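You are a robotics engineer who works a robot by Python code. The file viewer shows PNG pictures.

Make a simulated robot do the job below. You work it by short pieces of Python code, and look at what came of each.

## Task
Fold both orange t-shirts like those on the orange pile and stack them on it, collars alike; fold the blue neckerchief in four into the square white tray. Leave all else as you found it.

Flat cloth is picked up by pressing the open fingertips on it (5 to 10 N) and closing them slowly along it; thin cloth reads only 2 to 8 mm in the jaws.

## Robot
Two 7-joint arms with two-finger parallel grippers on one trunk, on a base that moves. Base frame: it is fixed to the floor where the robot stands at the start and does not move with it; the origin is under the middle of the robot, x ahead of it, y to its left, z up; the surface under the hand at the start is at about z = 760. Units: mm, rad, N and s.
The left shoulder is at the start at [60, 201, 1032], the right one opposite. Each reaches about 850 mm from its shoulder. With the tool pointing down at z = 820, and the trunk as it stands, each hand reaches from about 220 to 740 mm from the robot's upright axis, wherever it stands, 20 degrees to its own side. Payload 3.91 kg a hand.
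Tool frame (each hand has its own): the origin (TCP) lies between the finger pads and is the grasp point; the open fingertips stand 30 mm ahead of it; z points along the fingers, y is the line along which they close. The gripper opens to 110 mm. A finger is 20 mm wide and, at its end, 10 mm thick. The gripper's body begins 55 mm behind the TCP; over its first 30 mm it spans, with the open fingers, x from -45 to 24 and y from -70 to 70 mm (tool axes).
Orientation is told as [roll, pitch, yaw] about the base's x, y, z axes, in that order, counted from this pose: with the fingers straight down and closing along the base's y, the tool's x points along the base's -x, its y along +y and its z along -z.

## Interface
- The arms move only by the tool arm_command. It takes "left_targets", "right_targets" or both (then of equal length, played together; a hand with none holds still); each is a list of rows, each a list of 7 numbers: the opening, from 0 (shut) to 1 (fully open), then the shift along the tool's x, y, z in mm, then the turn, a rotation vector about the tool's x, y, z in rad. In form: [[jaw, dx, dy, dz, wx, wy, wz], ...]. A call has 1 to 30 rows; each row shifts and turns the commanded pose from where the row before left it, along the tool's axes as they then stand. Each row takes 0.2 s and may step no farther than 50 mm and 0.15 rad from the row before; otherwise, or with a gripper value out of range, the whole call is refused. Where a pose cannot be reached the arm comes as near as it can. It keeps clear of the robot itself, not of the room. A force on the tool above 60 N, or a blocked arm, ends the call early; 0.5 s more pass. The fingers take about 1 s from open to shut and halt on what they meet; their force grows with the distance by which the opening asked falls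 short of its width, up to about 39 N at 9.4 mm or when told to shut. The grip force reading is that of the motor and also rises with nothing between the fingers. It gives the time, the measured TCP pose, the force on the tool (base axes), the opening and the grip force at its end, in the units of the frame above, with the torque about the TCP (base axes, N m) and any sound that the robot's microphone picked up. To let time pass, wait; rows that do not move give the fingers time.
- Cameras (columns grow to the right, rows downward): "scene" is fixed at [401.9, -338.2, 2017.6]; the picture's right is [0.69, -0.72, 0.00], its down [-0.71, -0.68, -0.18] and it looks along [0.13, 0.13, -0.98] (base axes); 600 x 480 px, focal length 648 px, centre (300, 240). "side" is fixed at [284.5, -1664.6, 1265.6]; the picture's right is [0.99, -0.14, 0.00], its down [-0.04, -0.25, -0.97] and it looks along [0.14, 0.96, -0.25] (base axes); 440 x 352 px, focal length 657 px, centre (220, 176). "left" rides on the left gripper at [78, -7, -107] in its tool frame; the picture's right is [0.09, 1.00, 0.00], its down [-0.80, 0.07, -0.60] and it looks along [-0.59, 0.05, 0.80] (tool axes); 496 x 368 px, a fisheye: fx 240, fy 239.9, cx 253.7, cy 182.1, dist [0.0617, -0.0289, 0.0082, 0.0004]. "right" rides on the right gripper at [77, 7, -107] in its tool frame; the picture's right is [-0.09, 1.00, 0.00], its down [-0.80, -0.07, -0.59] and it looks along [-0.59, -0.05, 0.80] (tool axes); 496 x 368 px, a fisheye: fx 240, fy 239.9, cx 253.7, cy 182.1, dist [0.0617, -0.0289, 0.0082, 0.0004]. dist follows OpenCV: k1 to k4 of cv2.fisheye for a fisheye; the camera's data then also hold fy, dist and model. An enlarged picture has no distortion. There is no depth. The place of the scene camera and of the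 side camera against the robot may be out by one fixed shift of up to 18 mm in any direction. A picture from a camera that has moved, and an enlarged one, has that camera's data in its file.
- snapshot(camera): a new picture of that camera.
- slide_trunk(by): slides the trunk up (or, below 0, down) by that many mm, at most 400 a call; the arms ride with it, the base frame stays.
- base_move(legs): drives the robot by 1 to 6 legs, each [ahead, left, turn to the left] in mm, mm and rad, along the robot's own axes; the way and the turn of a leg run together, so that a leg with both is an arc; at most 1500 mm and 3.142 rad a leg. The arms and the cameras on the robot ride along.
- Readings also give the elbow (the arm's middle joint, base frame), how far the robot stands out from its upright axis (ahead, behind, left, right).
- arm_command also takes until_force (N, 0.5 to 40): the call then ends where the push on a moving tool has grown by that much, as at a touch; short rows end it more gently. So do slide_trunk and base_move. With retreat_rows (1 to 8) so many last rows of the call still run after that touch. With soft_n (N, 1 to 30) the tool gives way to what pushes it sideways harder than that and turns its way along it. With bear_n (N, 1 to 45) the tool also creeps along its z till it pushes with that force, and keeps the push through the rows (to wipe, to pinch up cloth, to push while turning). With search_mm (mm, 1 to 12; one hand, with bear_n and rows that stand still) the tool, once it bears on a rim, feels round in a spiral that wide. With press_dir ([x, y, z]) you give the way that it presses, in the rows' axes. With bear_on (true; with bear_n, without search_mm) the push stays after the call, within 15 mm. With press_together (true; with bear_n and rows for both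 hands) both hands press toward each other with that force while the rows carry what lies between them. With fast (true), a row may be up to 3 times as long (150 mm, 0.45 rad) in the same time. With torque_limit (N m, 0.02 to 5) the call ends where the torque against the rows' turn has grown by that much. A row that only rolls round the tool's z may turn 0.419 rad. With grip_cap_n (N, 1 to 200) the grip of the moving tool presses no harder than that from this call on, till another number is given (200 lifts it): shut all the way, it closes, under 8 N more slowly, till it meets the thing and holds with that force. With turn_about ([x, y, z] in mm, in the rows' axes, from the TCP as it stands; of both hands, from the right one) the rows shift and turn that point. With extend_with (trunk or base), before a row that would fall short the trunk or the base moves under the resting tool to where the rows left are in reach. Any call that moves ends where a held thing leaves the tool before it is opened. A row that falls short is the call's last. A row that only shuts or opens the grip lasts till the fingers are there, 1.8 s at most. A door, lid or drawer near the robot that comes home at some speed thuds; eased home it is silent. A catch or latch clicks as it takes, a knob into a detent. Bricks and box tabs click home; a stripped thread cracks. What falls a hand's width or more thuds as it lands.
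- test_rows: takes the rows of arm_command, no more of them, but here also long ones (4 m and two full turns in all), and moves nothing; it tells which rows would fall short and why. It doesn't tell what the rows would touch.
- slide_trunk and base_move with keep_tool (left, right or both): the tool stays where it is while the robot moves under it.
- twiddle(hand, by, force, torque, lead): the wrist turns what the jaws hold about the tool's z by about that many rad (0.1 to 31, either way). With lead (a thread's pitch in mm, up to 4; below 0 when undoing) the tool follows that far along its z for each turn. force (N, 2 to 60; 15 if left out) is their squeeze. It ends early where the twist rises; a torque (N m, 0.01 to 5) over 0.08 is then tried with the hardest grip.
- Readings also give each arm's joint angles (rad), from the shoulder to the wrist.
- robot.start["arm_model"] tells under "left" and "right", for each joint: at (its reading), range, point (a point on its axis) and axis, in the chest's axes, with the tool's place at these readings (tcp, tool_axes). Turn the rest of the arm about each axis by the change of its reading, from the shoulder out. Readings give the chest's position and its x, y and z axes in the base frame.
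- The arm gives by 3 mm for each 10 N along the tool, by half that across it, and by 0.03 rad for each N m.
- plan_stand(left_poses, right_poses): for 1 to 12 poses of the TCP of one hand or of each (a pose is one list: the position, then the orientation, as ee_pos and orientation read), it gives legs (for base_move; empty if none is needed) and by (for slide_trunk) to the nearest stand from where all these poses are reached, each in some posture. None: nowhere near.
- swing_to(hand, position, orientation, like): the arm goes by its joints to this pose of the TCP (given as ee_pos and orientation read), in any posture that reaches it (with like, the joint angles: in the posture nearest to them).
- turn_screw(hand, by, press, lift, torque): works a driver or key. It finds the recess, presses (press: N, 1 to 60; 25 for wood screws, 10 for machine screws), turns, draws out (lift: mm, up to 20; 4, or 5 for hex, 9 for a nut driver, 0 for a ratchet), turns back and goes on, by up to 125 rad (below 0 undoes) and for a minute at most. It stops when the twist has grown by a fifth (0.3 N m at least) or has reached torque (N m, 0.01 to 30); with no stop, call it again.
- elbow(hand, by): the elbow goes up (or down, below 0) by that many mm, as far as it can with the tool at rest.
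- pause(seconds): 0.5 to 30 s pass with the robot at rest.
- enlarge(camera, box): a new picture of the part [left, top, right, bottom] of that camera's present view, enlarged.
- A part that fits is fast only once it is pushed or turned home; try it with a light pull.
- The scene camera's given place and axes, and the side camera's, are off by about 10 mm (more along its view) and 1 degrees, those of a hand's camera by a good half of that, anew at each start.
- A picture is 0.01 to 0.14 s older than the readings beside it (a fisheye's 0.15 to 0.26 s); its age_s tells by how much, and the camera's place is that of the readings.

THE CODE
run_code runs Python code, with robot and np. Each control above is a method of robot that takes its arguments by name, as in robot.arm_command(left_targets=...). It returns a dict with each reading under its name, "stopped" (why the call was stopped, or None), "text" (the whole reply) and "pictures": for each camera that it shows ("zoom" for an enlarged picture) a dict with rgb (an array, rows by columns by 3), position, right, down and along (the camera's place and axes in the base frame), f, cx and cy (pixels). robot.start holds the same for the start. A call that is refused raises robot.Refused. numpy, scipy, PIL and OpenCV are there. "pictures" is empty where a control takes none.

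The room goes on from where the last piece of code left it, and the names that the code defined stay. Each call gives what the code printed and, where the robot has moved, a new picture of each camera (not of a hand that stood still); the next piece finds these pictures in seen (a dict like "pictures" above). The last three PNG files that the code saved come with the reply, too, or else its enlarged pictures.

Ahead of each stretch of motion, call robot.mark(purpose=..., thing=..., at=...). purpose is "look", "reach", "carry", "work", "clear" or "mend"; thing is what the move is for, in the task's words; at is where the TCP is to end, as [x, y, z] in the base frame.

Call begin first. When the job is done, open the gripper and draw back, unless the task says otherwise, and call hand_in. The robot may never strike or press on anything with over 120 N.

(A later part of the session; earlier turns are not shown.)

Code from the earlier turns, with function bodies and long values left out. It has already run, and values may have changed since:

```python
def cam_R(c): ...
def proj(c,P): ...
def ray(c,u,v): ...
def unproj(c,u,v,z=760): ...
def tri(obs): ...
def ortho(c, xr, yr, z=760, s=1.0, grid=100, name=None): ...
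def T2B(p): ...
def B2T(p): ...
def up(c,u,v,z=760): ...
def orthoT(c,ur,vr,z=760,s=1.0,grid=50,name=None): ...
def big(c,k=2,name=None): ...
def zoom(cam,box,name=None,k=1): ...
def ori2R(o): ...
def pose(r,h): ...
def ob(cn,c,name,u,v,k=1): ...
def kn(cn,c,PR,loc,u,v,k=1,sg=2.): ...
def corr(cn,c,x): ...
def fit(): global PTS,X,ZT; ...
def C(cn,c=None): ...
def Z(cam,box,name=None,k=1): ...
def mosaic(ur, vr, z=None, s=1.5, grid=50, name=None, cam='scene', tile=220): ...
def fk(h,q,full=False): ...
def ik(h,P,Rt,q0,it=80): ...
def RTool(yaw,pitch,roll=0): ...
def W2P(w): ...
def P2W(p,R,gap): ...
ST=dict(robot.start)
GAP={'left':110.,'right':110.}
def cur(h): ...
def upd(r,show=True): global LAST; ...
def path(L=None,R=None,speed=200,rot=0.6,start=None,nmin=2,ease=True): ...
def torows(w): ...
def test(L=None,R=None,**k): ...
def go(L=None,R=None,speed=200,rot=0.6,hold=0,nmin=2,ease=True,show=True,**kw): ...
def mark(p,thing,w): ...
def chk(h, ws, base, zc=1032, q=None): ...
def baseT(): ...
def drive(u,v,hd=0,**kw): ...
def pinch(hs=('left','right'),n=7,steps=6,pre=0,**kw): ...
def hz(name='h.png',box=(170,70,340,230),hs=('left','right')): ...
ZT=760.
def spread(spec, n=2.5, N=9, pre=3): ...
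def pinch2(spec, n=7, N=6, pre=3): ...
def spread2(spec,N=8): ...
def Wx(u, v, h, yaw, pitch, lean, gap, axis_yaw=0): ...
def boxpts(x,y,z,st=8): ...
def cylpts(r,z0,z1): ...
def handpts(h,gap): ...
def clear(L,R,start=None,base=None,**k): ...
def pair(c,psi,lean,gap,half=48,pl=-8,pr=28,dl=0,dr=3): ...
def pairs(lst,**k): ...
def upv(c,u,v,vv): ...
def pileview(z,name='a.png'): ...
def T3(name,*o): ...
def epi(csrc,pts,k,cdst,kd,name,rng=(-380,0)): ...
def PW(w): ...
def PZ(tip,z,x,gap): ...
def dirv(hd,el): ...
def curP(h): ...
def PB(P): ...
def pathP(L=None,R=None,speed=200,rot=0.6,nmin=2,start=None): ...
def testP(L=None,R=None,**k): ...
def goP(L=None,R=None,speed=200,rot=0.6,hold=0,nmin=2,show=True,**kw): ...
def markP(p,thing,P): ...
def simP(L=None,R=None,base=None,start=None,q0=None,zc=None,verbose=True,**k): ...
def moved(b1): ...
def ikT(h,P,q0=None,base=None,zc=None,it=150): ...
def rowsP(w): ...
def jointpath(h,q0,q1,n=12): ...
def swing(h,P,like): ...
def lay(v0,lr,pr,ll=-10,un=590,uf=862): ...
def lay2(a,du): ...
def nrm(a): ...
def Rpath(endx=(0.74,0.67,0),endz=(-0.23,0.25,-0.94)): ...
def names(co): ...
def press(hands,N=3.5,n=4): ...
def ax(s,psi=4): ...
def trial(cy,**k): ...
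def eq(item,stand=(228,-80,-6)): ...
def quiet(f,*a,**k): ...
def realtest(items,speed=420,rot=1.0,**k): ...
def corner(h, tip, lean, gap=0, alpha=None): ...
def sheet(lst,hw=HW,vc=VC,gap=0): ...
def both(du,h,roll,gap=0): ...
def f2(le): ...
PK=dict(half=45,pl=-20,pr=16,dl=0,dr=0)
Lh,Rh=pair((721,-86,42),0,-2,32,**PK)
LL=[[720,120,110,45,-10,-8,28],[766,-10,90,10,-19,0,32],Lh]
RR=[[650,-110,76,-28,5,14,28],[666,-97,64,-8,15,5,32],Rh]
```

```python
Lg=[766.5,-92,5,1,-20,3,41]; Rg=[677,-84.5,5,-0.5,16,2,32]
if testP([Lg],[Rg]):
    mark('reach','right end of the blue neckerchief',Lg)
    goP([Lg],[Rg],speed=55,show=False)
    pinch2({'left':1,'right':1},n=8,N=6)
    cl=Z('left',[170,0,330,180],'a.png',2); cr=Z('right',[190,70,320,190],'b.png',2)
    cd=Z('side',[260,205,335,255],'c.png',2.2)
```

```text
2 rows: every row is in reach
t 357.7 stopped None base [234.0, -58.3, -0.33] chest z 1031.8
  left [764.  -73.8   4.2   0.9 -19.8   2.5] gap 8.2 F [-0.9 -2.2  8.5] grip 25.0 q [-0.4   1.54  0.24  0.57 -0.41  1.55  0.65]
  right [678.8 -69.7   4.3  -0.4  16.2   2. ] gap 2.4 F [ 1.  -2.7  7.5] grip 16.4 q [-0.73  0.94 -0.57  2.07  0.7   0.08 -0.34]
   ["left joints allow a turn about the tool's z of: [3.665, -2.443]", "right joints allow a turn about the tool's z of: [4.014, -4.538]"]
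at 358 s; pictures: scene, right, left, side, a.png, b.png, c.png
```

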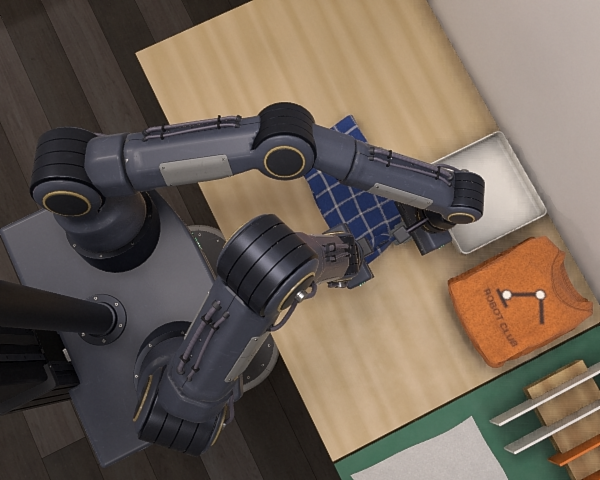

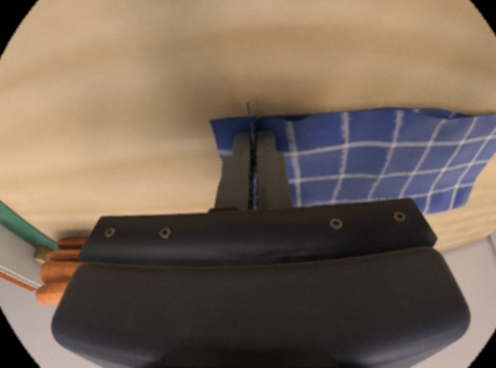

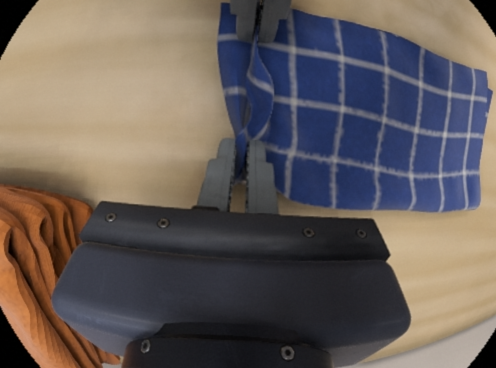

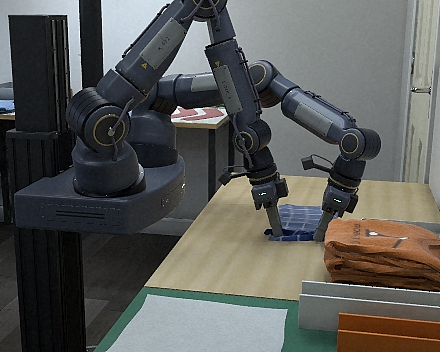

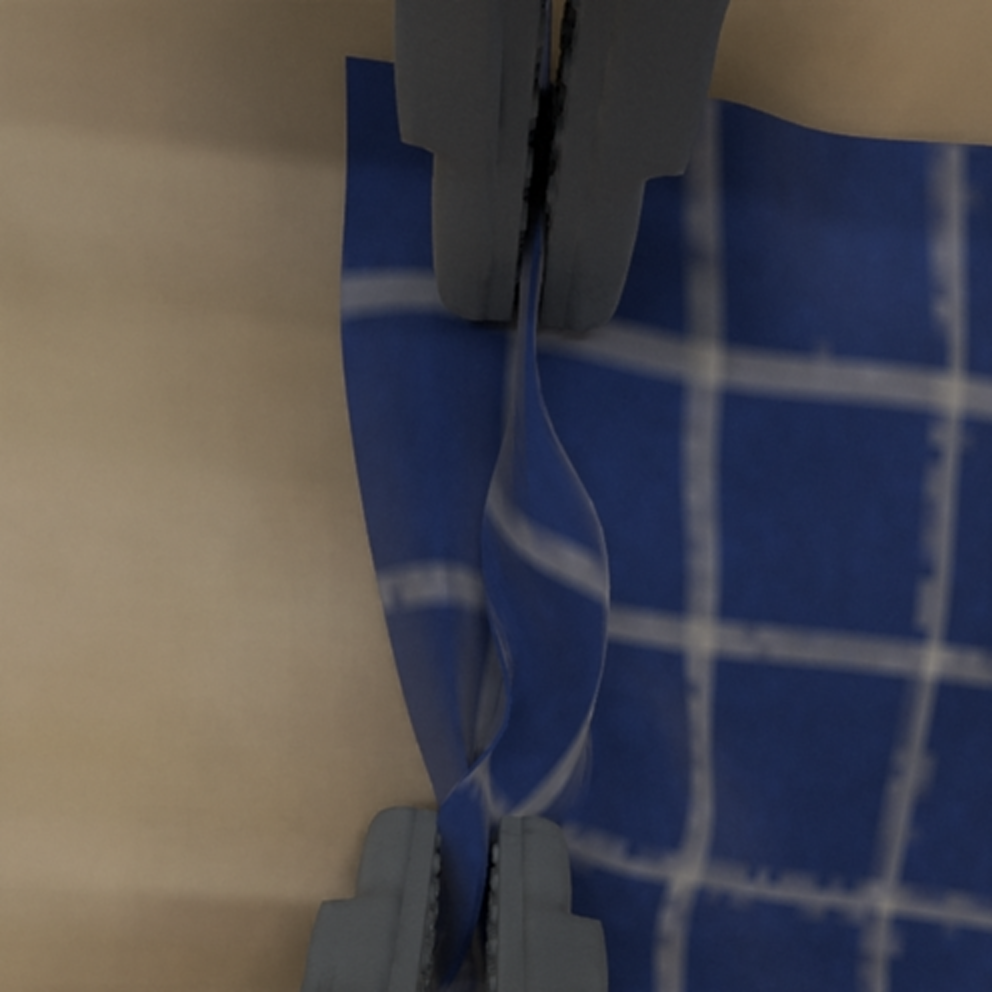

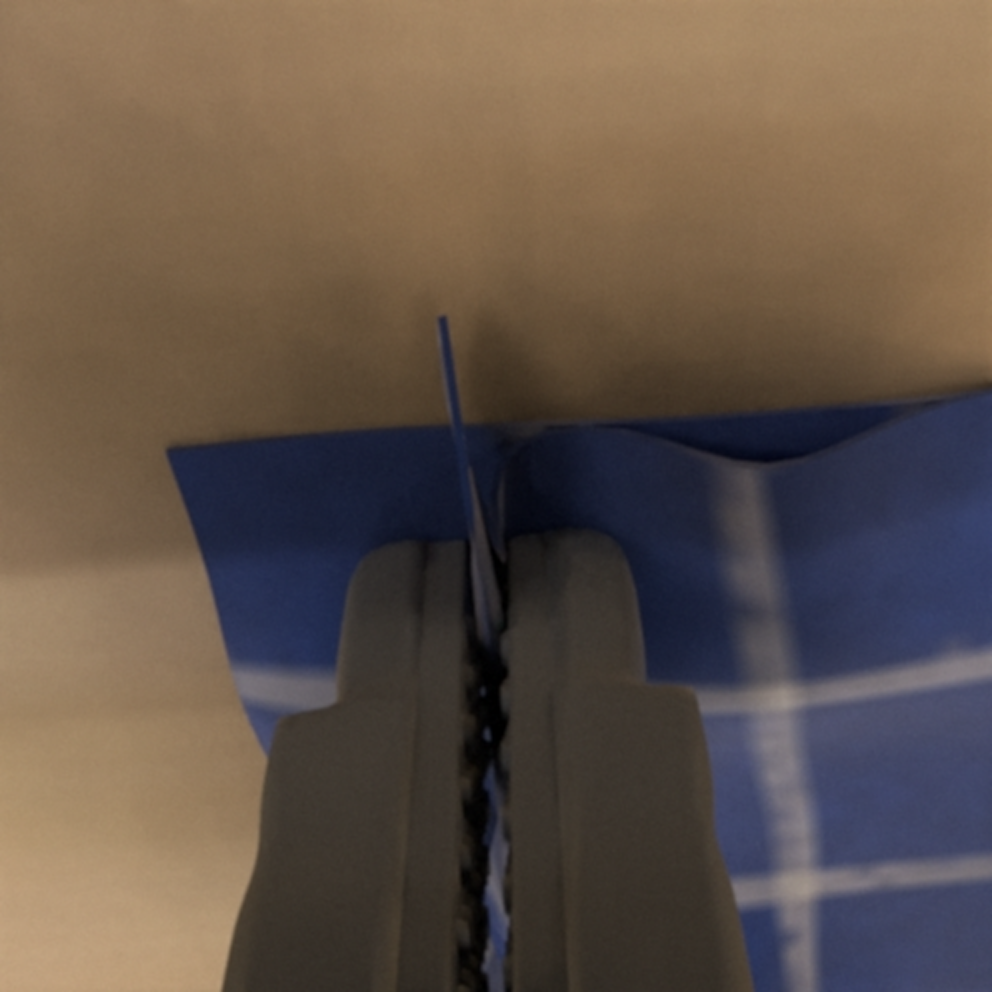

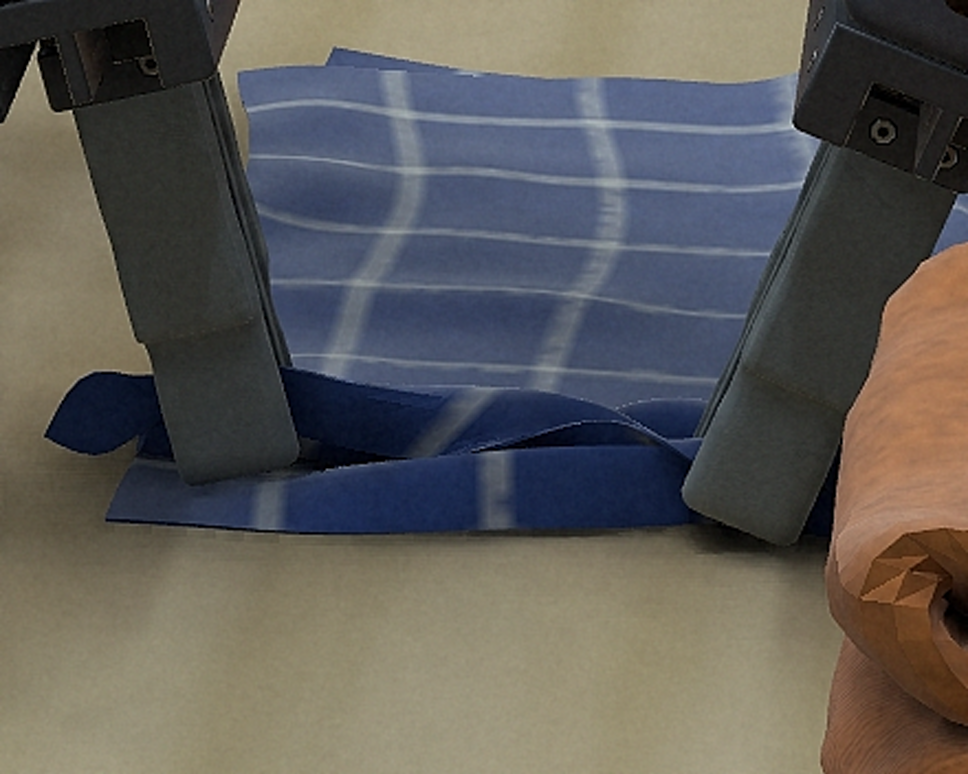

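```python
cl=Z('left',[200,0,496,230],'h.png',2)
orthoT(cl,(630,830),(-130,230),ZT+2,3,20,'a.png')
cr=Z('right',[190,70,496,230],None)
orthoT(cr,(630,760),(-130,230),ZT+2,3,20,'b.png')
print([k for k in ST.keys()])
r=robot.pause(seconds=0.5); print(r['text'][:1500])
```

```text
['stopped', 'text', 'time', 'left_ee_pos', 'left_orientation', 'left_wrist_force', 'left_torque', 'left_finger_gap', 'left_grip_force', 'left_joint angles', 'left_elbow', 'right_ee_pos', 'right_orientation', 'right_wrist_force', 'right_torque', 'right_finger_gap', 'right_grip_force', 'right_joint angles', 'right_elbow', 'trunk travel left (down, up)', 'robot x, y, heading', 'stands out', 'chest position', 'chest axes', 'pictures', 'arm_model', "left joints allow a turn about the tool's z of", "right joints allow a turn about the tool's z of", 'left_mean force', 'right_mean force']
time: 358.2
left_ee_pos: [707.0, -324.3, 792.4]
left_orientation: [0.044, 0.346, -0.318]
left_wrist_force: [-1.5, -1.8, 8.6]
left_mean force: [-1.56, -1.77, 8.61]
left_torque: [-0.02, -0.02, 0.0]
left_finger_gap: 8.2
left_grip_force: 24.7
left_joint angles: [-0.396, 1.545, 0.239, 0.567, -0.408, 1.546, 0.649]
left_elbow: [611.0, -103.0, 1085.0]
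right_ee_pos: [610.3, -286.3, 793.1]
right_orientation: [0.035, -0.283, -0.34]
right_wrist_force: [0.0, -2.9, 7.7]
right_mean force: [0.03, -2.88, 7.62]
right_torque: [0.08, 0.08, 0.05]
right_finger_gap: 2.4
right_grip_force: 16.5
right_joint angles: [-0.733, 0.937, -0.567, 2.072, 0.702, 0.08, -0.339]
right_elbow: [448.0, -238.0, 1283.0]
trunk travel left (down, up): [-476.0, 114.0]
robot x, y, heading: [234.0, -58.3, -0.33]
stands out: [670.0, 290.0, 290.0, 300.0]
chest position: [234.1, -60.1, 1031.8]
chest axes: [[0.9447, -0.3279, -0.0016], [0.3279, 0.9447, 0.0005], [0.0013, -0.001, 1.0]]
at 358 s; pictures: scene, side, h.png, a.png, b.png
```

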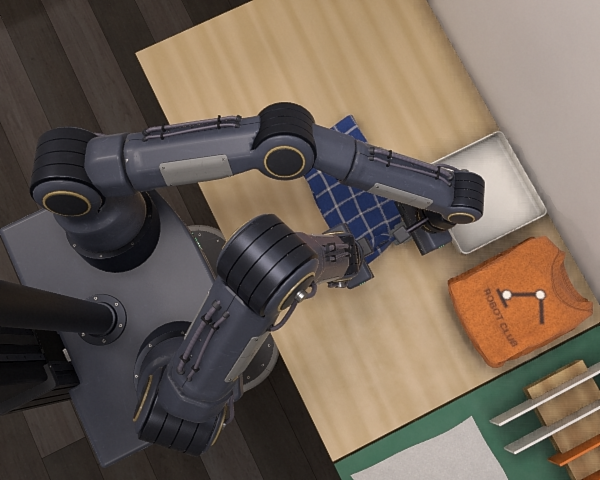

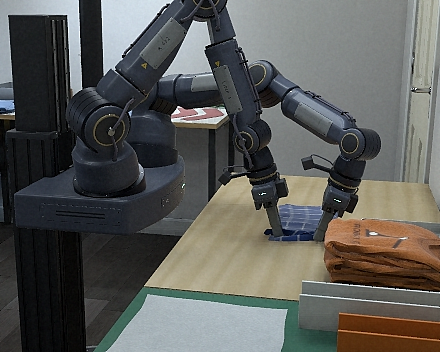

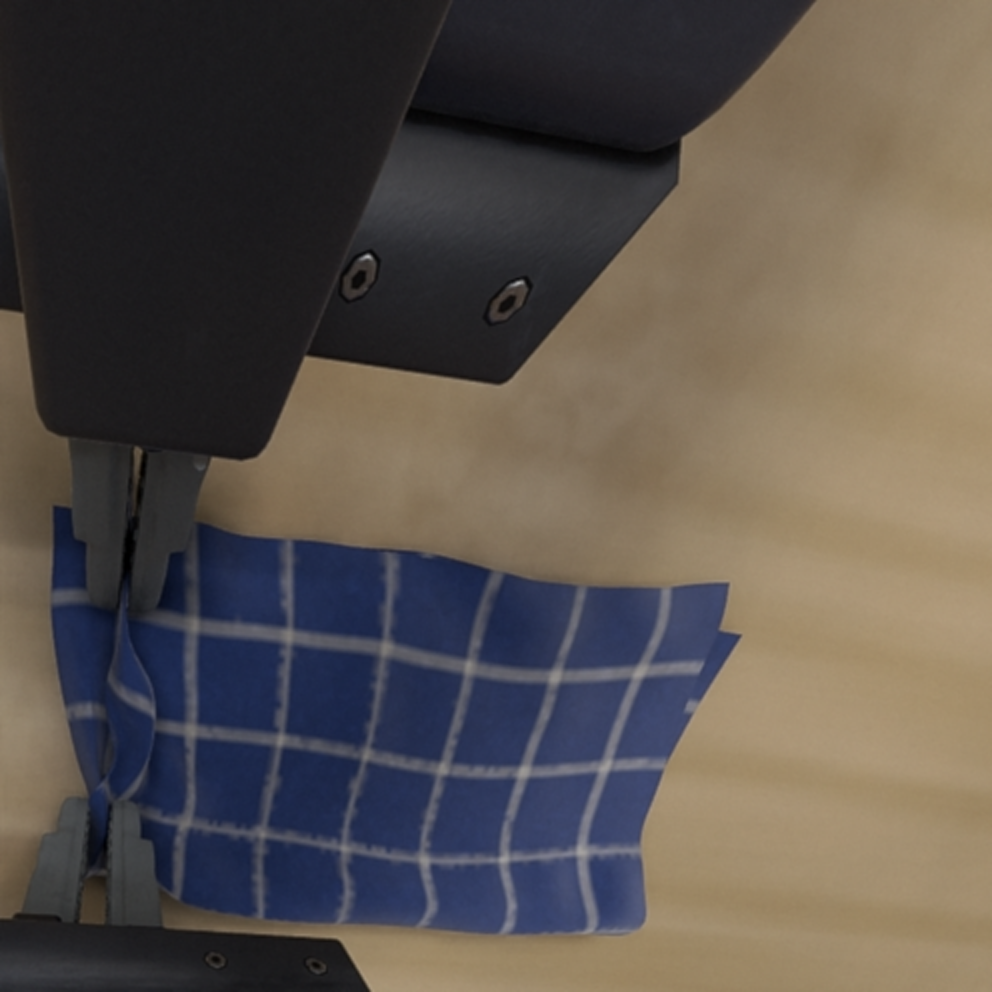

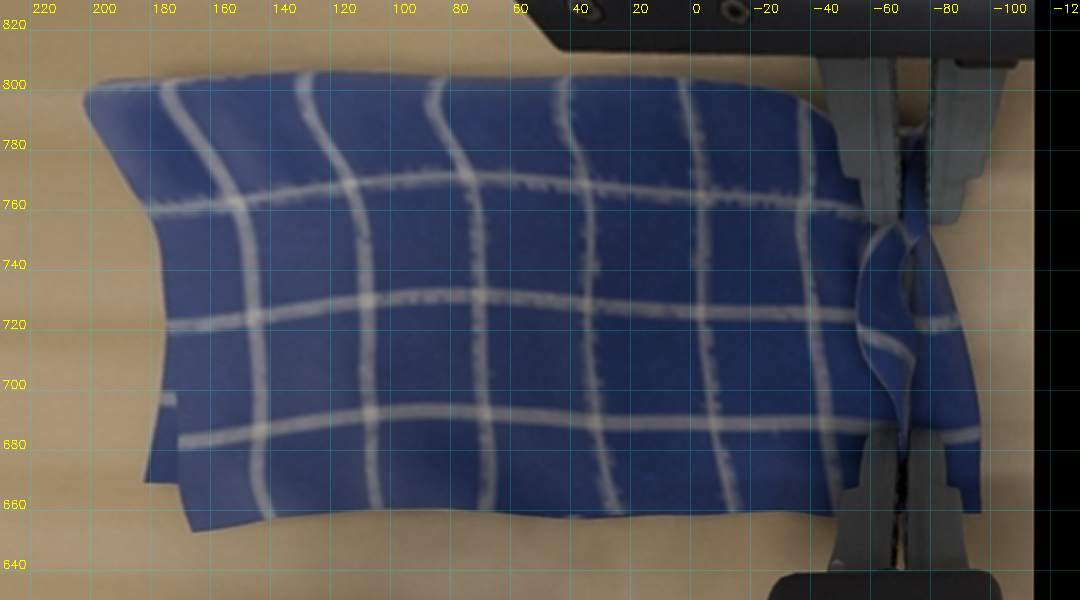

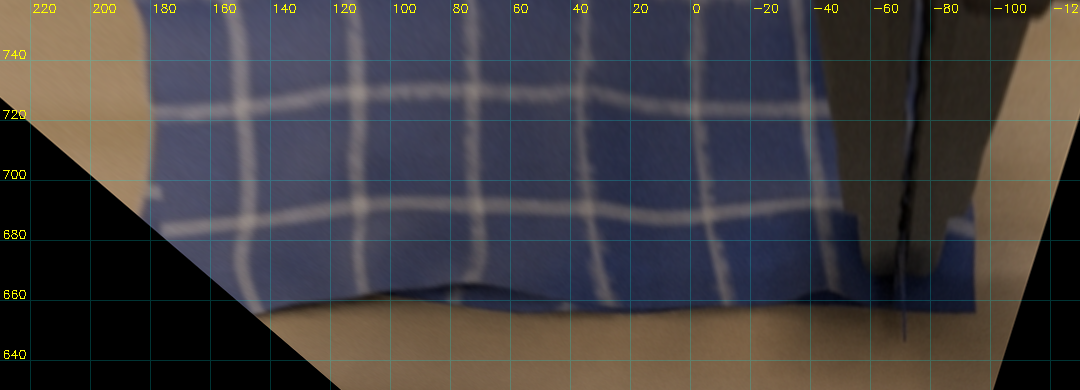

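```python
cR=list(cur('right')); cL=list(cur('left'))
Lw=[766,-72,22,1,-25,2,0]; Rw=[673,-90.5,9,0,3,3,44]
print(clear(Lw,[673,-90.5,2.5,0,3,3,44]),clear(Lw,[673,-70,2.5,0,3,3,3]))
simP([Lw],[Rw]); print(testP([Lw],[Rw]))
```

```text
Traceback (most recent call last):
  File "code157", line 3, in <module>
    print(clear(Lw,[673,-90.5,2.5,0,3,3,44]),clear(Lw,[673,-70,2.5,0,3,3,3]))
          ~~~~~^^^^^^^^^^^^^^^^^^^^^^^^^^^^^
  File "code38", line 12, in clear
    P=path(L,R,start=start,**k); b=baseT() if base is None else base; Rb=RT@Rot.from_euler('z',b[2]*D).as_matrix(); o=T2B([b[0],b[1],ST['chest position'][2]])
  File "code10", line 26, in path
    ws={h:np.array([(start or {}).get(h,cur(h))]+[list(x) for x in w],float) for h,w in (('left',L),('right',R)) if w is not None}
                                                  ~~~~^^^
TypeError: 'int' object is not iterable
at 358 s; pictures: none, as the robot has not moved
```

```python
for pl,pr,uR in [(-25,3,673),(-25,6,672),(-28,4,672)]:
    Lw=[766,-72,22,1,pl,2,0]; Rw=[uR,-90.5,9,0,pr,3,44]
    simP([Lw,Lw,Lw],[Rw,[uR,-90.5,2.5,0,pr,3,44],[uR,-70,2.5,0,pr,3,3]]); print(quiet(testP,[Lw,Lw,Lw],[Rw,[uR,-90.5,2.5,0,pr,3,44],[uR,-70,2.5,0,pr,3,3]])[1][:200])
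```

```text
hands 14 arms 22 errL 0 errR 0 low 73 maxu 928 qL [-0.42  1.67  0.26  0.27 -0.38  1.78  0.58] qR [-0.75  1.01 -0.7   1.91  0.64  0.48 -0.28]
5 rows: every row is in reach

hands 25 arms 29 errL 0 errR 0 low 73 maxu 928 qL [-0.41  1.67  0.26  0.27 -0.38  1.78  0.58] qR [-0.74  0.99 -0.67  1.96  0.66  0.39 -0.31]
4 rows: every row is in reach

hands 27 arms 18 errL 5 errR 0 low 73 maxu 940 qL [-0.41  1.78  1.17  0.06 -1.27  1.93  0.56] qR [-0.75  1.   -0.69  1.93  0.65  0.45 -0.29]
4 rows: every row is in reach
at 358 s; pictures: scene, side
```

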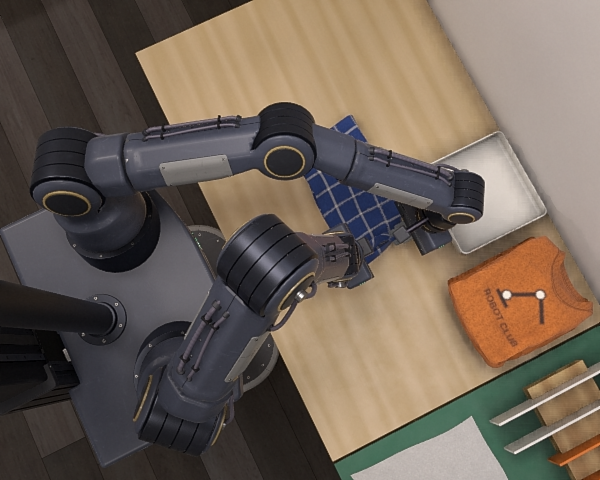

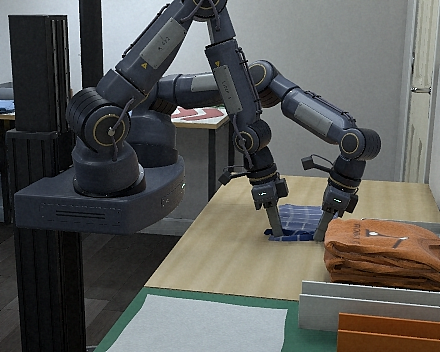

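```python
mark('mend','lower layer of the blue neckerchief',[679,-77,5,0,0,0,0])
j=15.5/110
rows=[[0,0,-1.1,0,-0.036,0,0]]*2+[[j,0,-2.2,0,0,0,0]]*3+[[j,0,0,0,0,0,0]]*2
r=robot.arm_command(right_targets=rows,bear_n=5); GAP['right']=15.5; upd(r)
cl=Z('left',[170,0,330,180],'a.png',2); cr=Z('right',[190,70,320,190],'b.png',2)
cd=Z('side',[260,205,335,255],'c.png',2.2)
```

```text
t 359.9 stopped None base [234.0, -58.3, -0.33] chest z 1031.8
  left [764.1 -73.5   4.2   0.9 -19.9   2.6] gap 8.2 F [-1.1 -1.5  9. ] grip 24.4 q [-0.4   1.54  0.24  0.57 -0.41  1.55  0.65]
  right [678.4 -75.4   5.5  -0.5  16.2   6. ] gap 15.0 F [1.5 1.7 7.3] grip 0.1 q [-0.57  0.86 -0.44  2.09  0.66  0.03 -0.41]
   ["right joints allow a turn about the tool's z of: [4.189, -4.712]"]
at 360 s; pictures: scene, right, side, a.png, b.png, c.png
```

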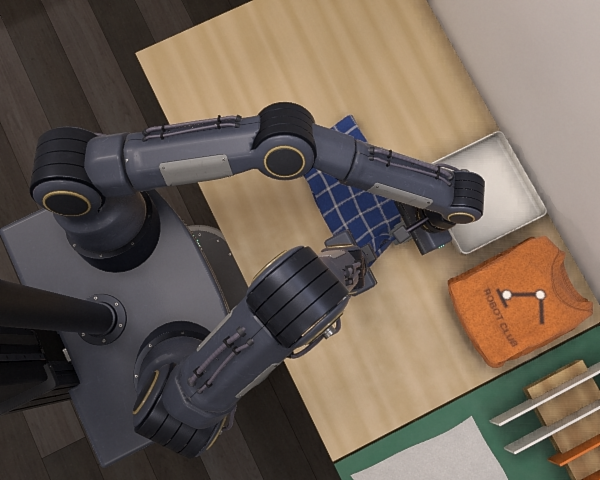

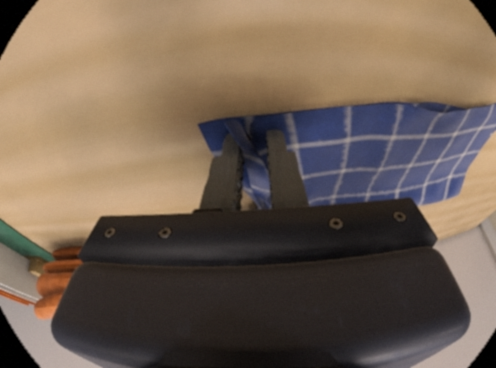

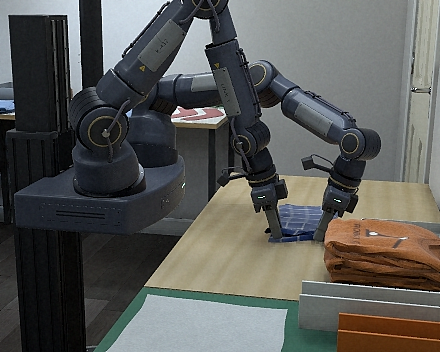

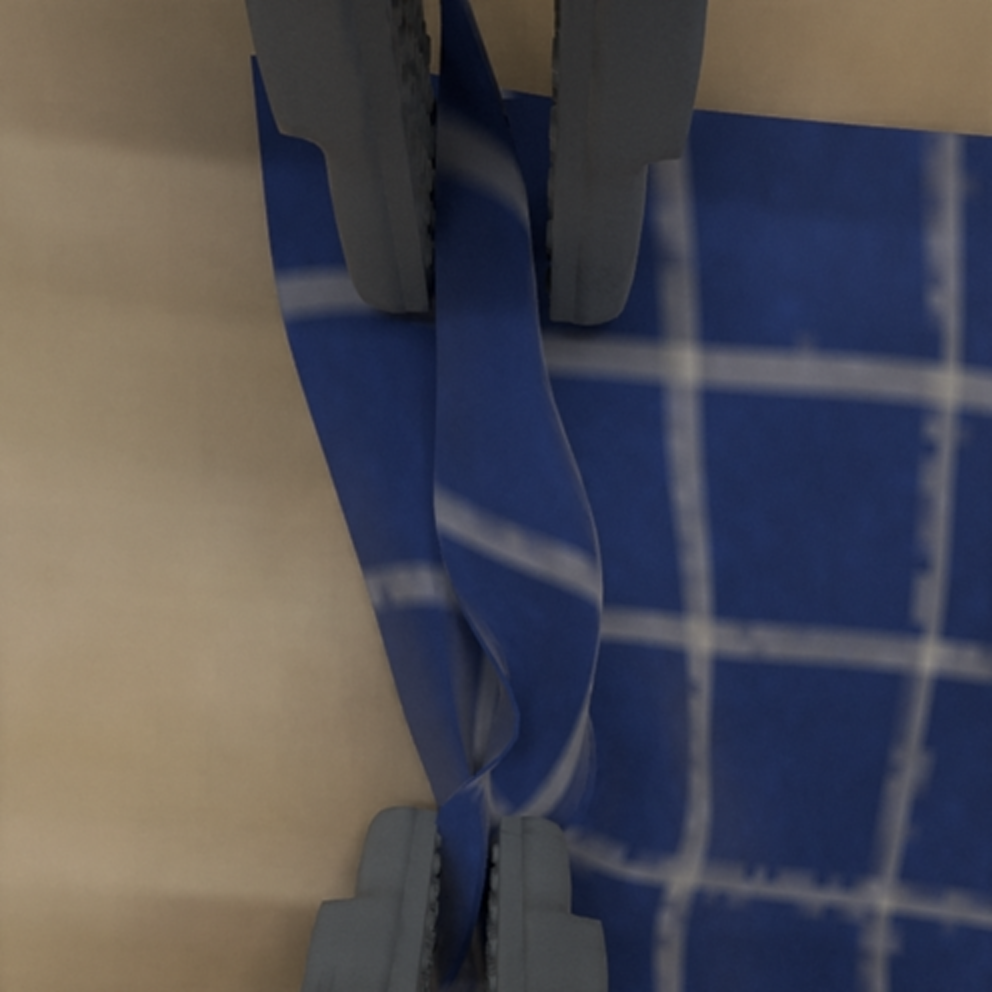

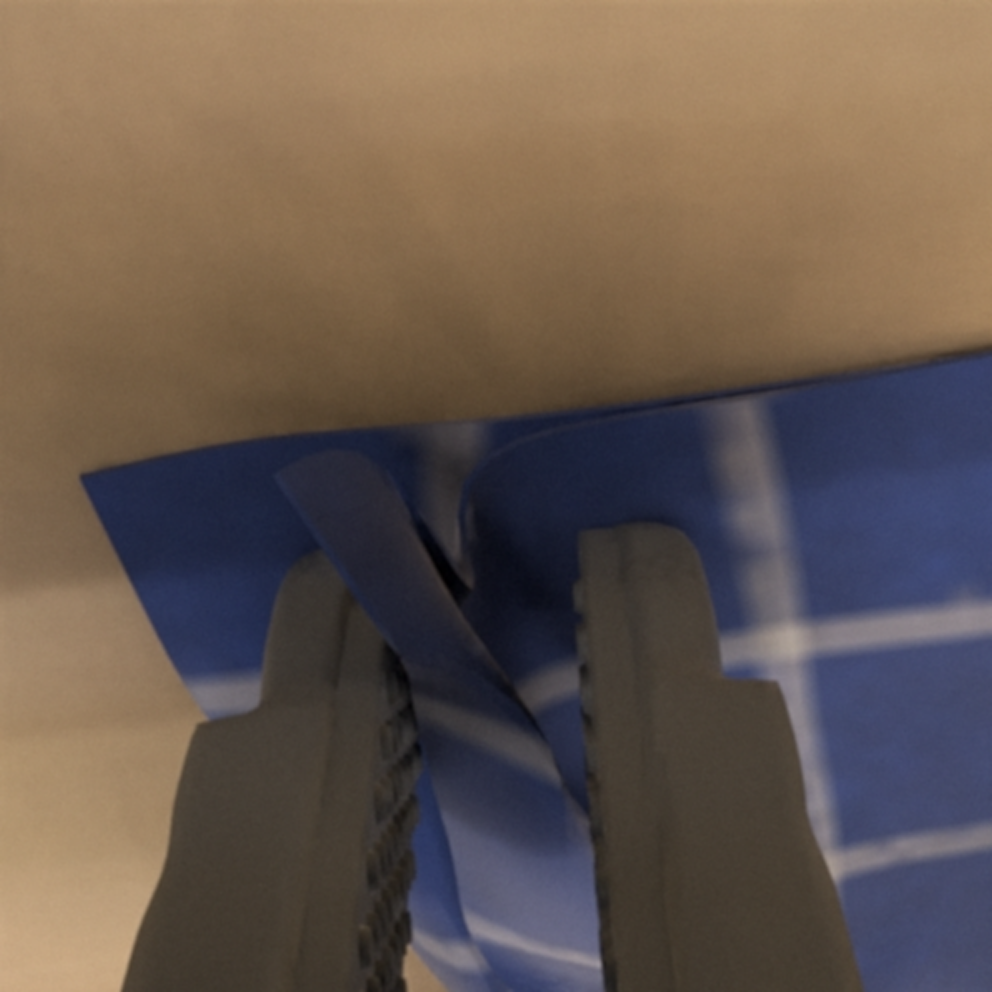

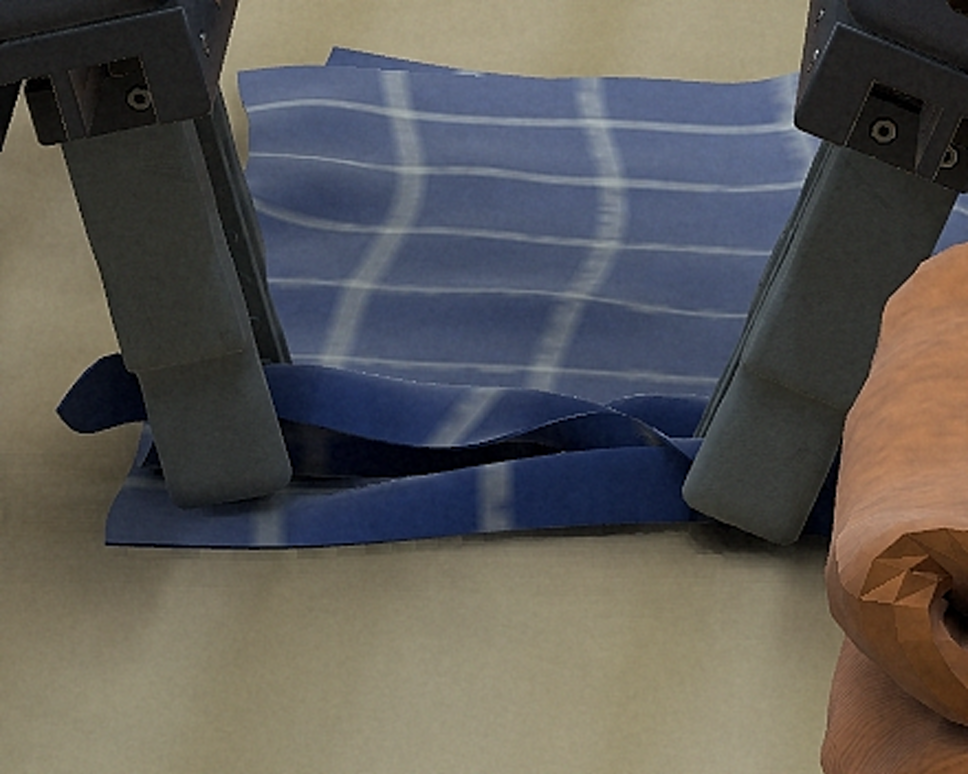

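```python
Lw=[766,-72,21,1,-25,2,0]
Lm=[765,-73,12,1,-22,2,0]
Rm=[677,-78,12,0,13,5,22]; Rw=[672,-89.5,9,0,6,3,46]
if testP([Lm,Lw],[Rm,Rw],speed=40):
    mark('mend','lower layer of the blue neckerchief',Rw)
    goP([Lm,Lw],[Rm,Rw],speed=40)
    cl=Z('left',[170,0,330,180],'a.png',2); cr=Z('right',[180,70,330,200],'b.png',2)
    cd=Z('side',[260,205,335,255],'c.png',2.2)
    print(up(cr,100,200,ZT+1))
```

```text
4 rows: every row is in reach
t 360.9 stopped None base [234.0, -58.3, -0.33] chest z 1031.8
  left [766.  -70.9  17.8   1.1 -25.    2.3] gap 3.7 F [-0.2  0.   0.2] grip 8.2 q [-0.4   1.62  0.26  0.36 -0.38  1.73  0.6 ]
  right [671.5 -91.1   7.2   0.1   5.8   3. ] gap 45.9 F [ 0.7 -0.6  0.3] grip 0.1 q [-0.71  0.94 -0.67  1.98  0.61  0.38 -0.32]
   ["left joints allow a turn about the tool's z of: [3.665, -2.443]", "right joints allow a turn about the tool's z of: [3.84, -4.189]"]
[ 649.76 -118.67  761.  ]
at 361 s; pictures: scene, right, left, side, a.png, b.png, c.png
```

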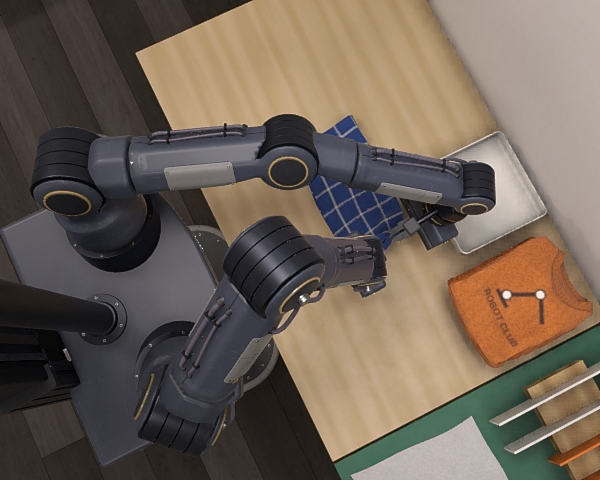

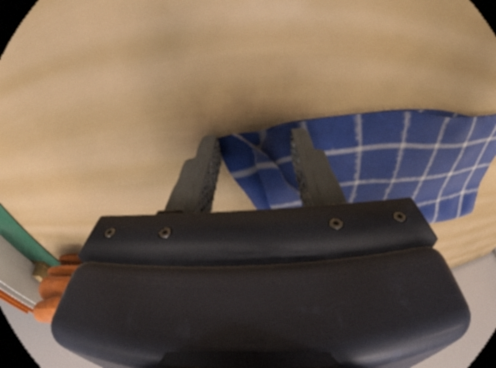

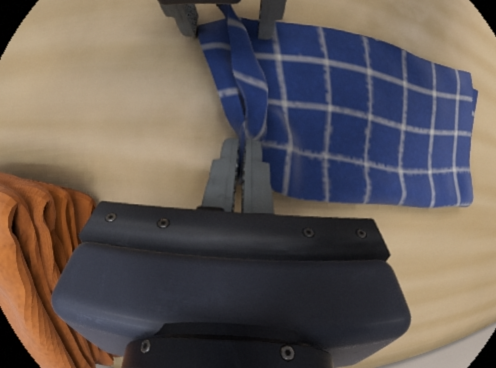

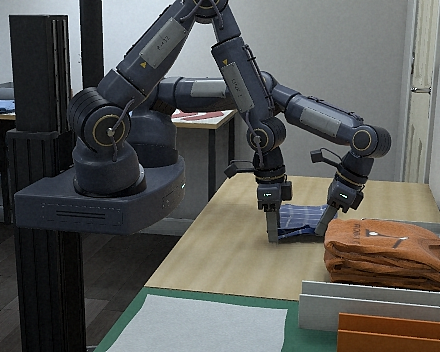

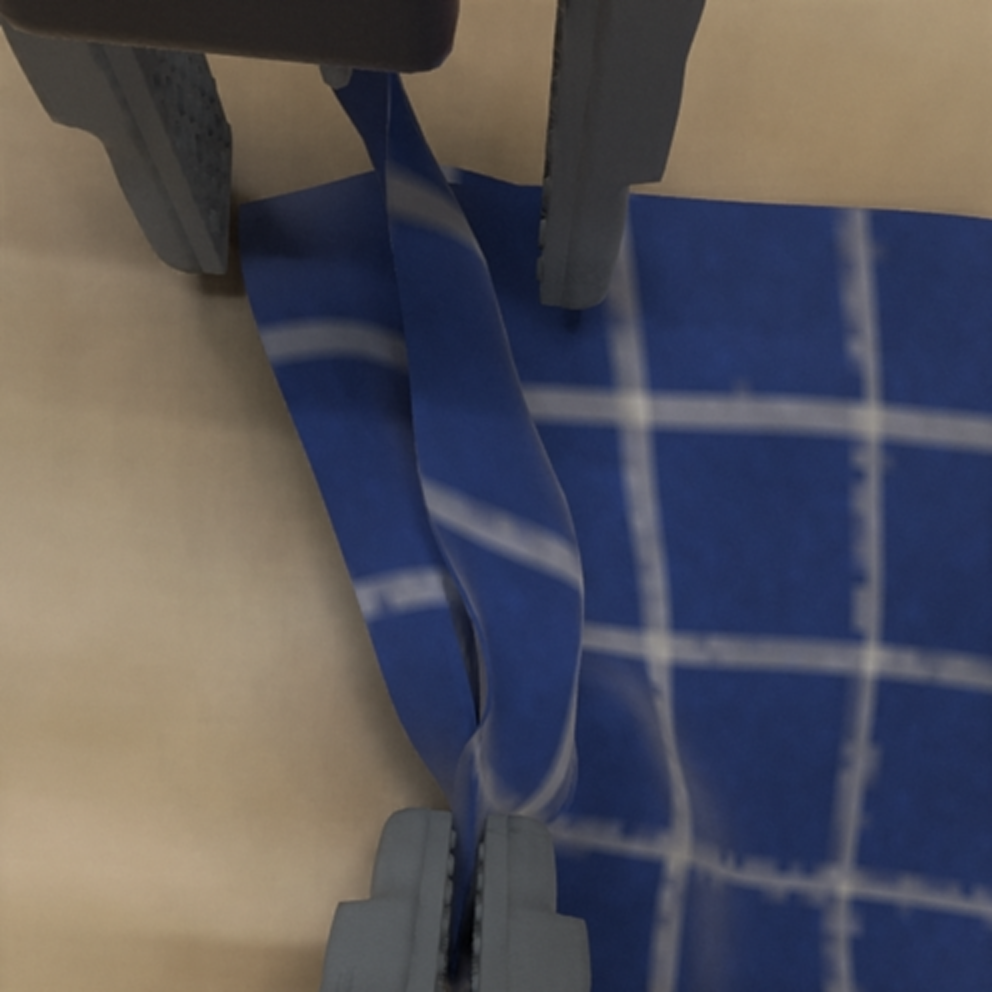

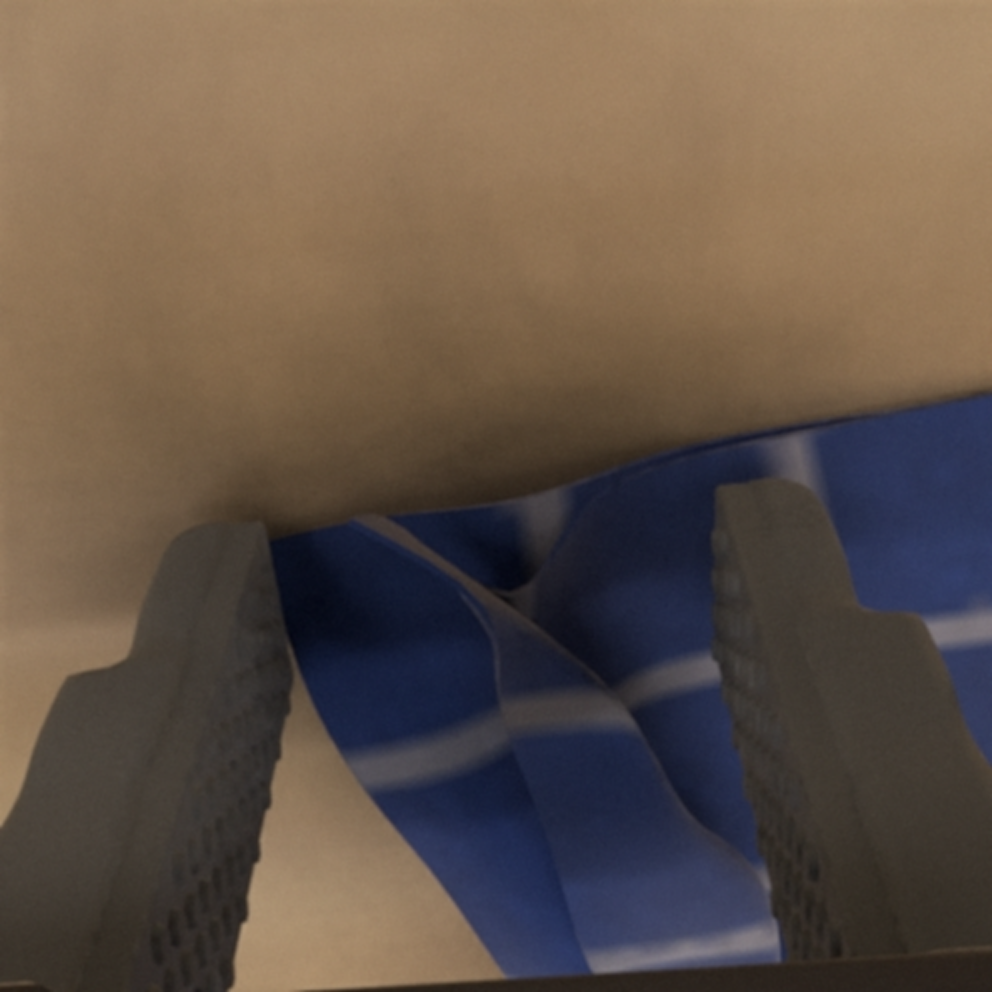

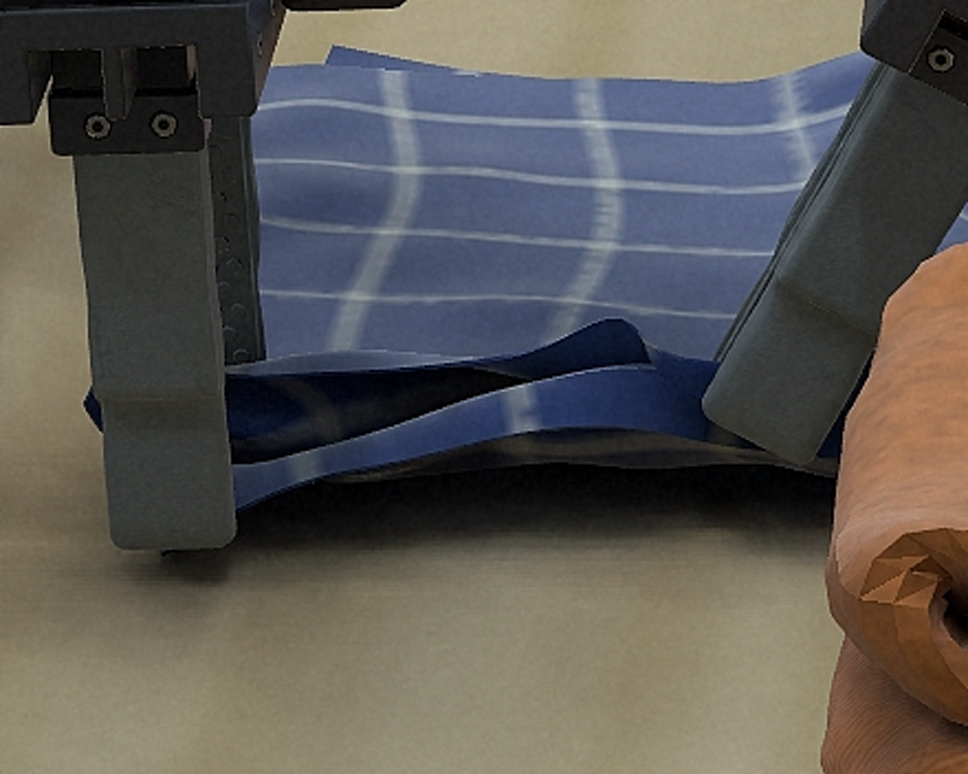

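```python
Rg=[678,-89.5,3.5,0,8,3,46]
simP(None,[Rg])
if testP(None,[Rg],speed=30):
    mark('mend','lower layer of the blue neckerchief',Rg)
    goP(None,[Rg],speed=30,show=True)
    pinch2({'right':1},n=9,N=6)
    cl=Z('left',[170,0,330,180],'a.png',2); cr=Z('right',[190,70,320,190],'b.png',2)
    cd=Z('side',[260,205,335,255],'c.png',2.2)
```

```text
hands 24 arms 44 errL 0 errR 0 low 80 maxu 928 qL [-0.41  1.67  0.26  0.26 -0.38  1.78  0.58] qR [-0.68  0.94 -0.64  1.98  0.62  0.32 -0.34]
3 rows: every row is in reach
t 362.0 stopped None base [234.0, -58.3, -0.33] chest z 1031.8
  left [765.9 -70.9  17.6   1.2 -25.    2.3] gap 3.7 F [-0.2 -0.1  0.3] grip 7.8 q [-0.4   1.62  0.26  0.36 -0.38  1.73  0.6 ]
  right [677.6 -88.7   3.1   0.1   8.    2.9] gap 45.9 F [ 0.4 -1.1  1.8] grip 0.4 q [-0.7   0.94 -0.64  1.99  0.62  0.32 -0.33]
   ["right joints allow a turn about the tool's z of: [3.84, -4.189]"]
t 365.0 stopped None base [234.0, -58.3, -0.33] chest z 1031.8
  left [766.  -70.9  17.8   1.2 -25.    2.3] gap 3.7 F [-0.2  0.   0.2] grip 8.0 q [-0.4   1.63  0.26  0.35 -0.38  1.74  0.6 ]
  right [678.3 -68.3   2.7  -0.3   7.9   3. ] gap 3.1 F [ 0.1 -2.2  8.9] grip 17.8 q [-0.75  0.98 -0.65  1.96  0.63  0.34 -0.27]
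   ["right joints allow a turn about the tool's z of: [3.665, -4.189]"]
at 365 s; pictures: scene, right, side, a.png, b.png, c.png
```

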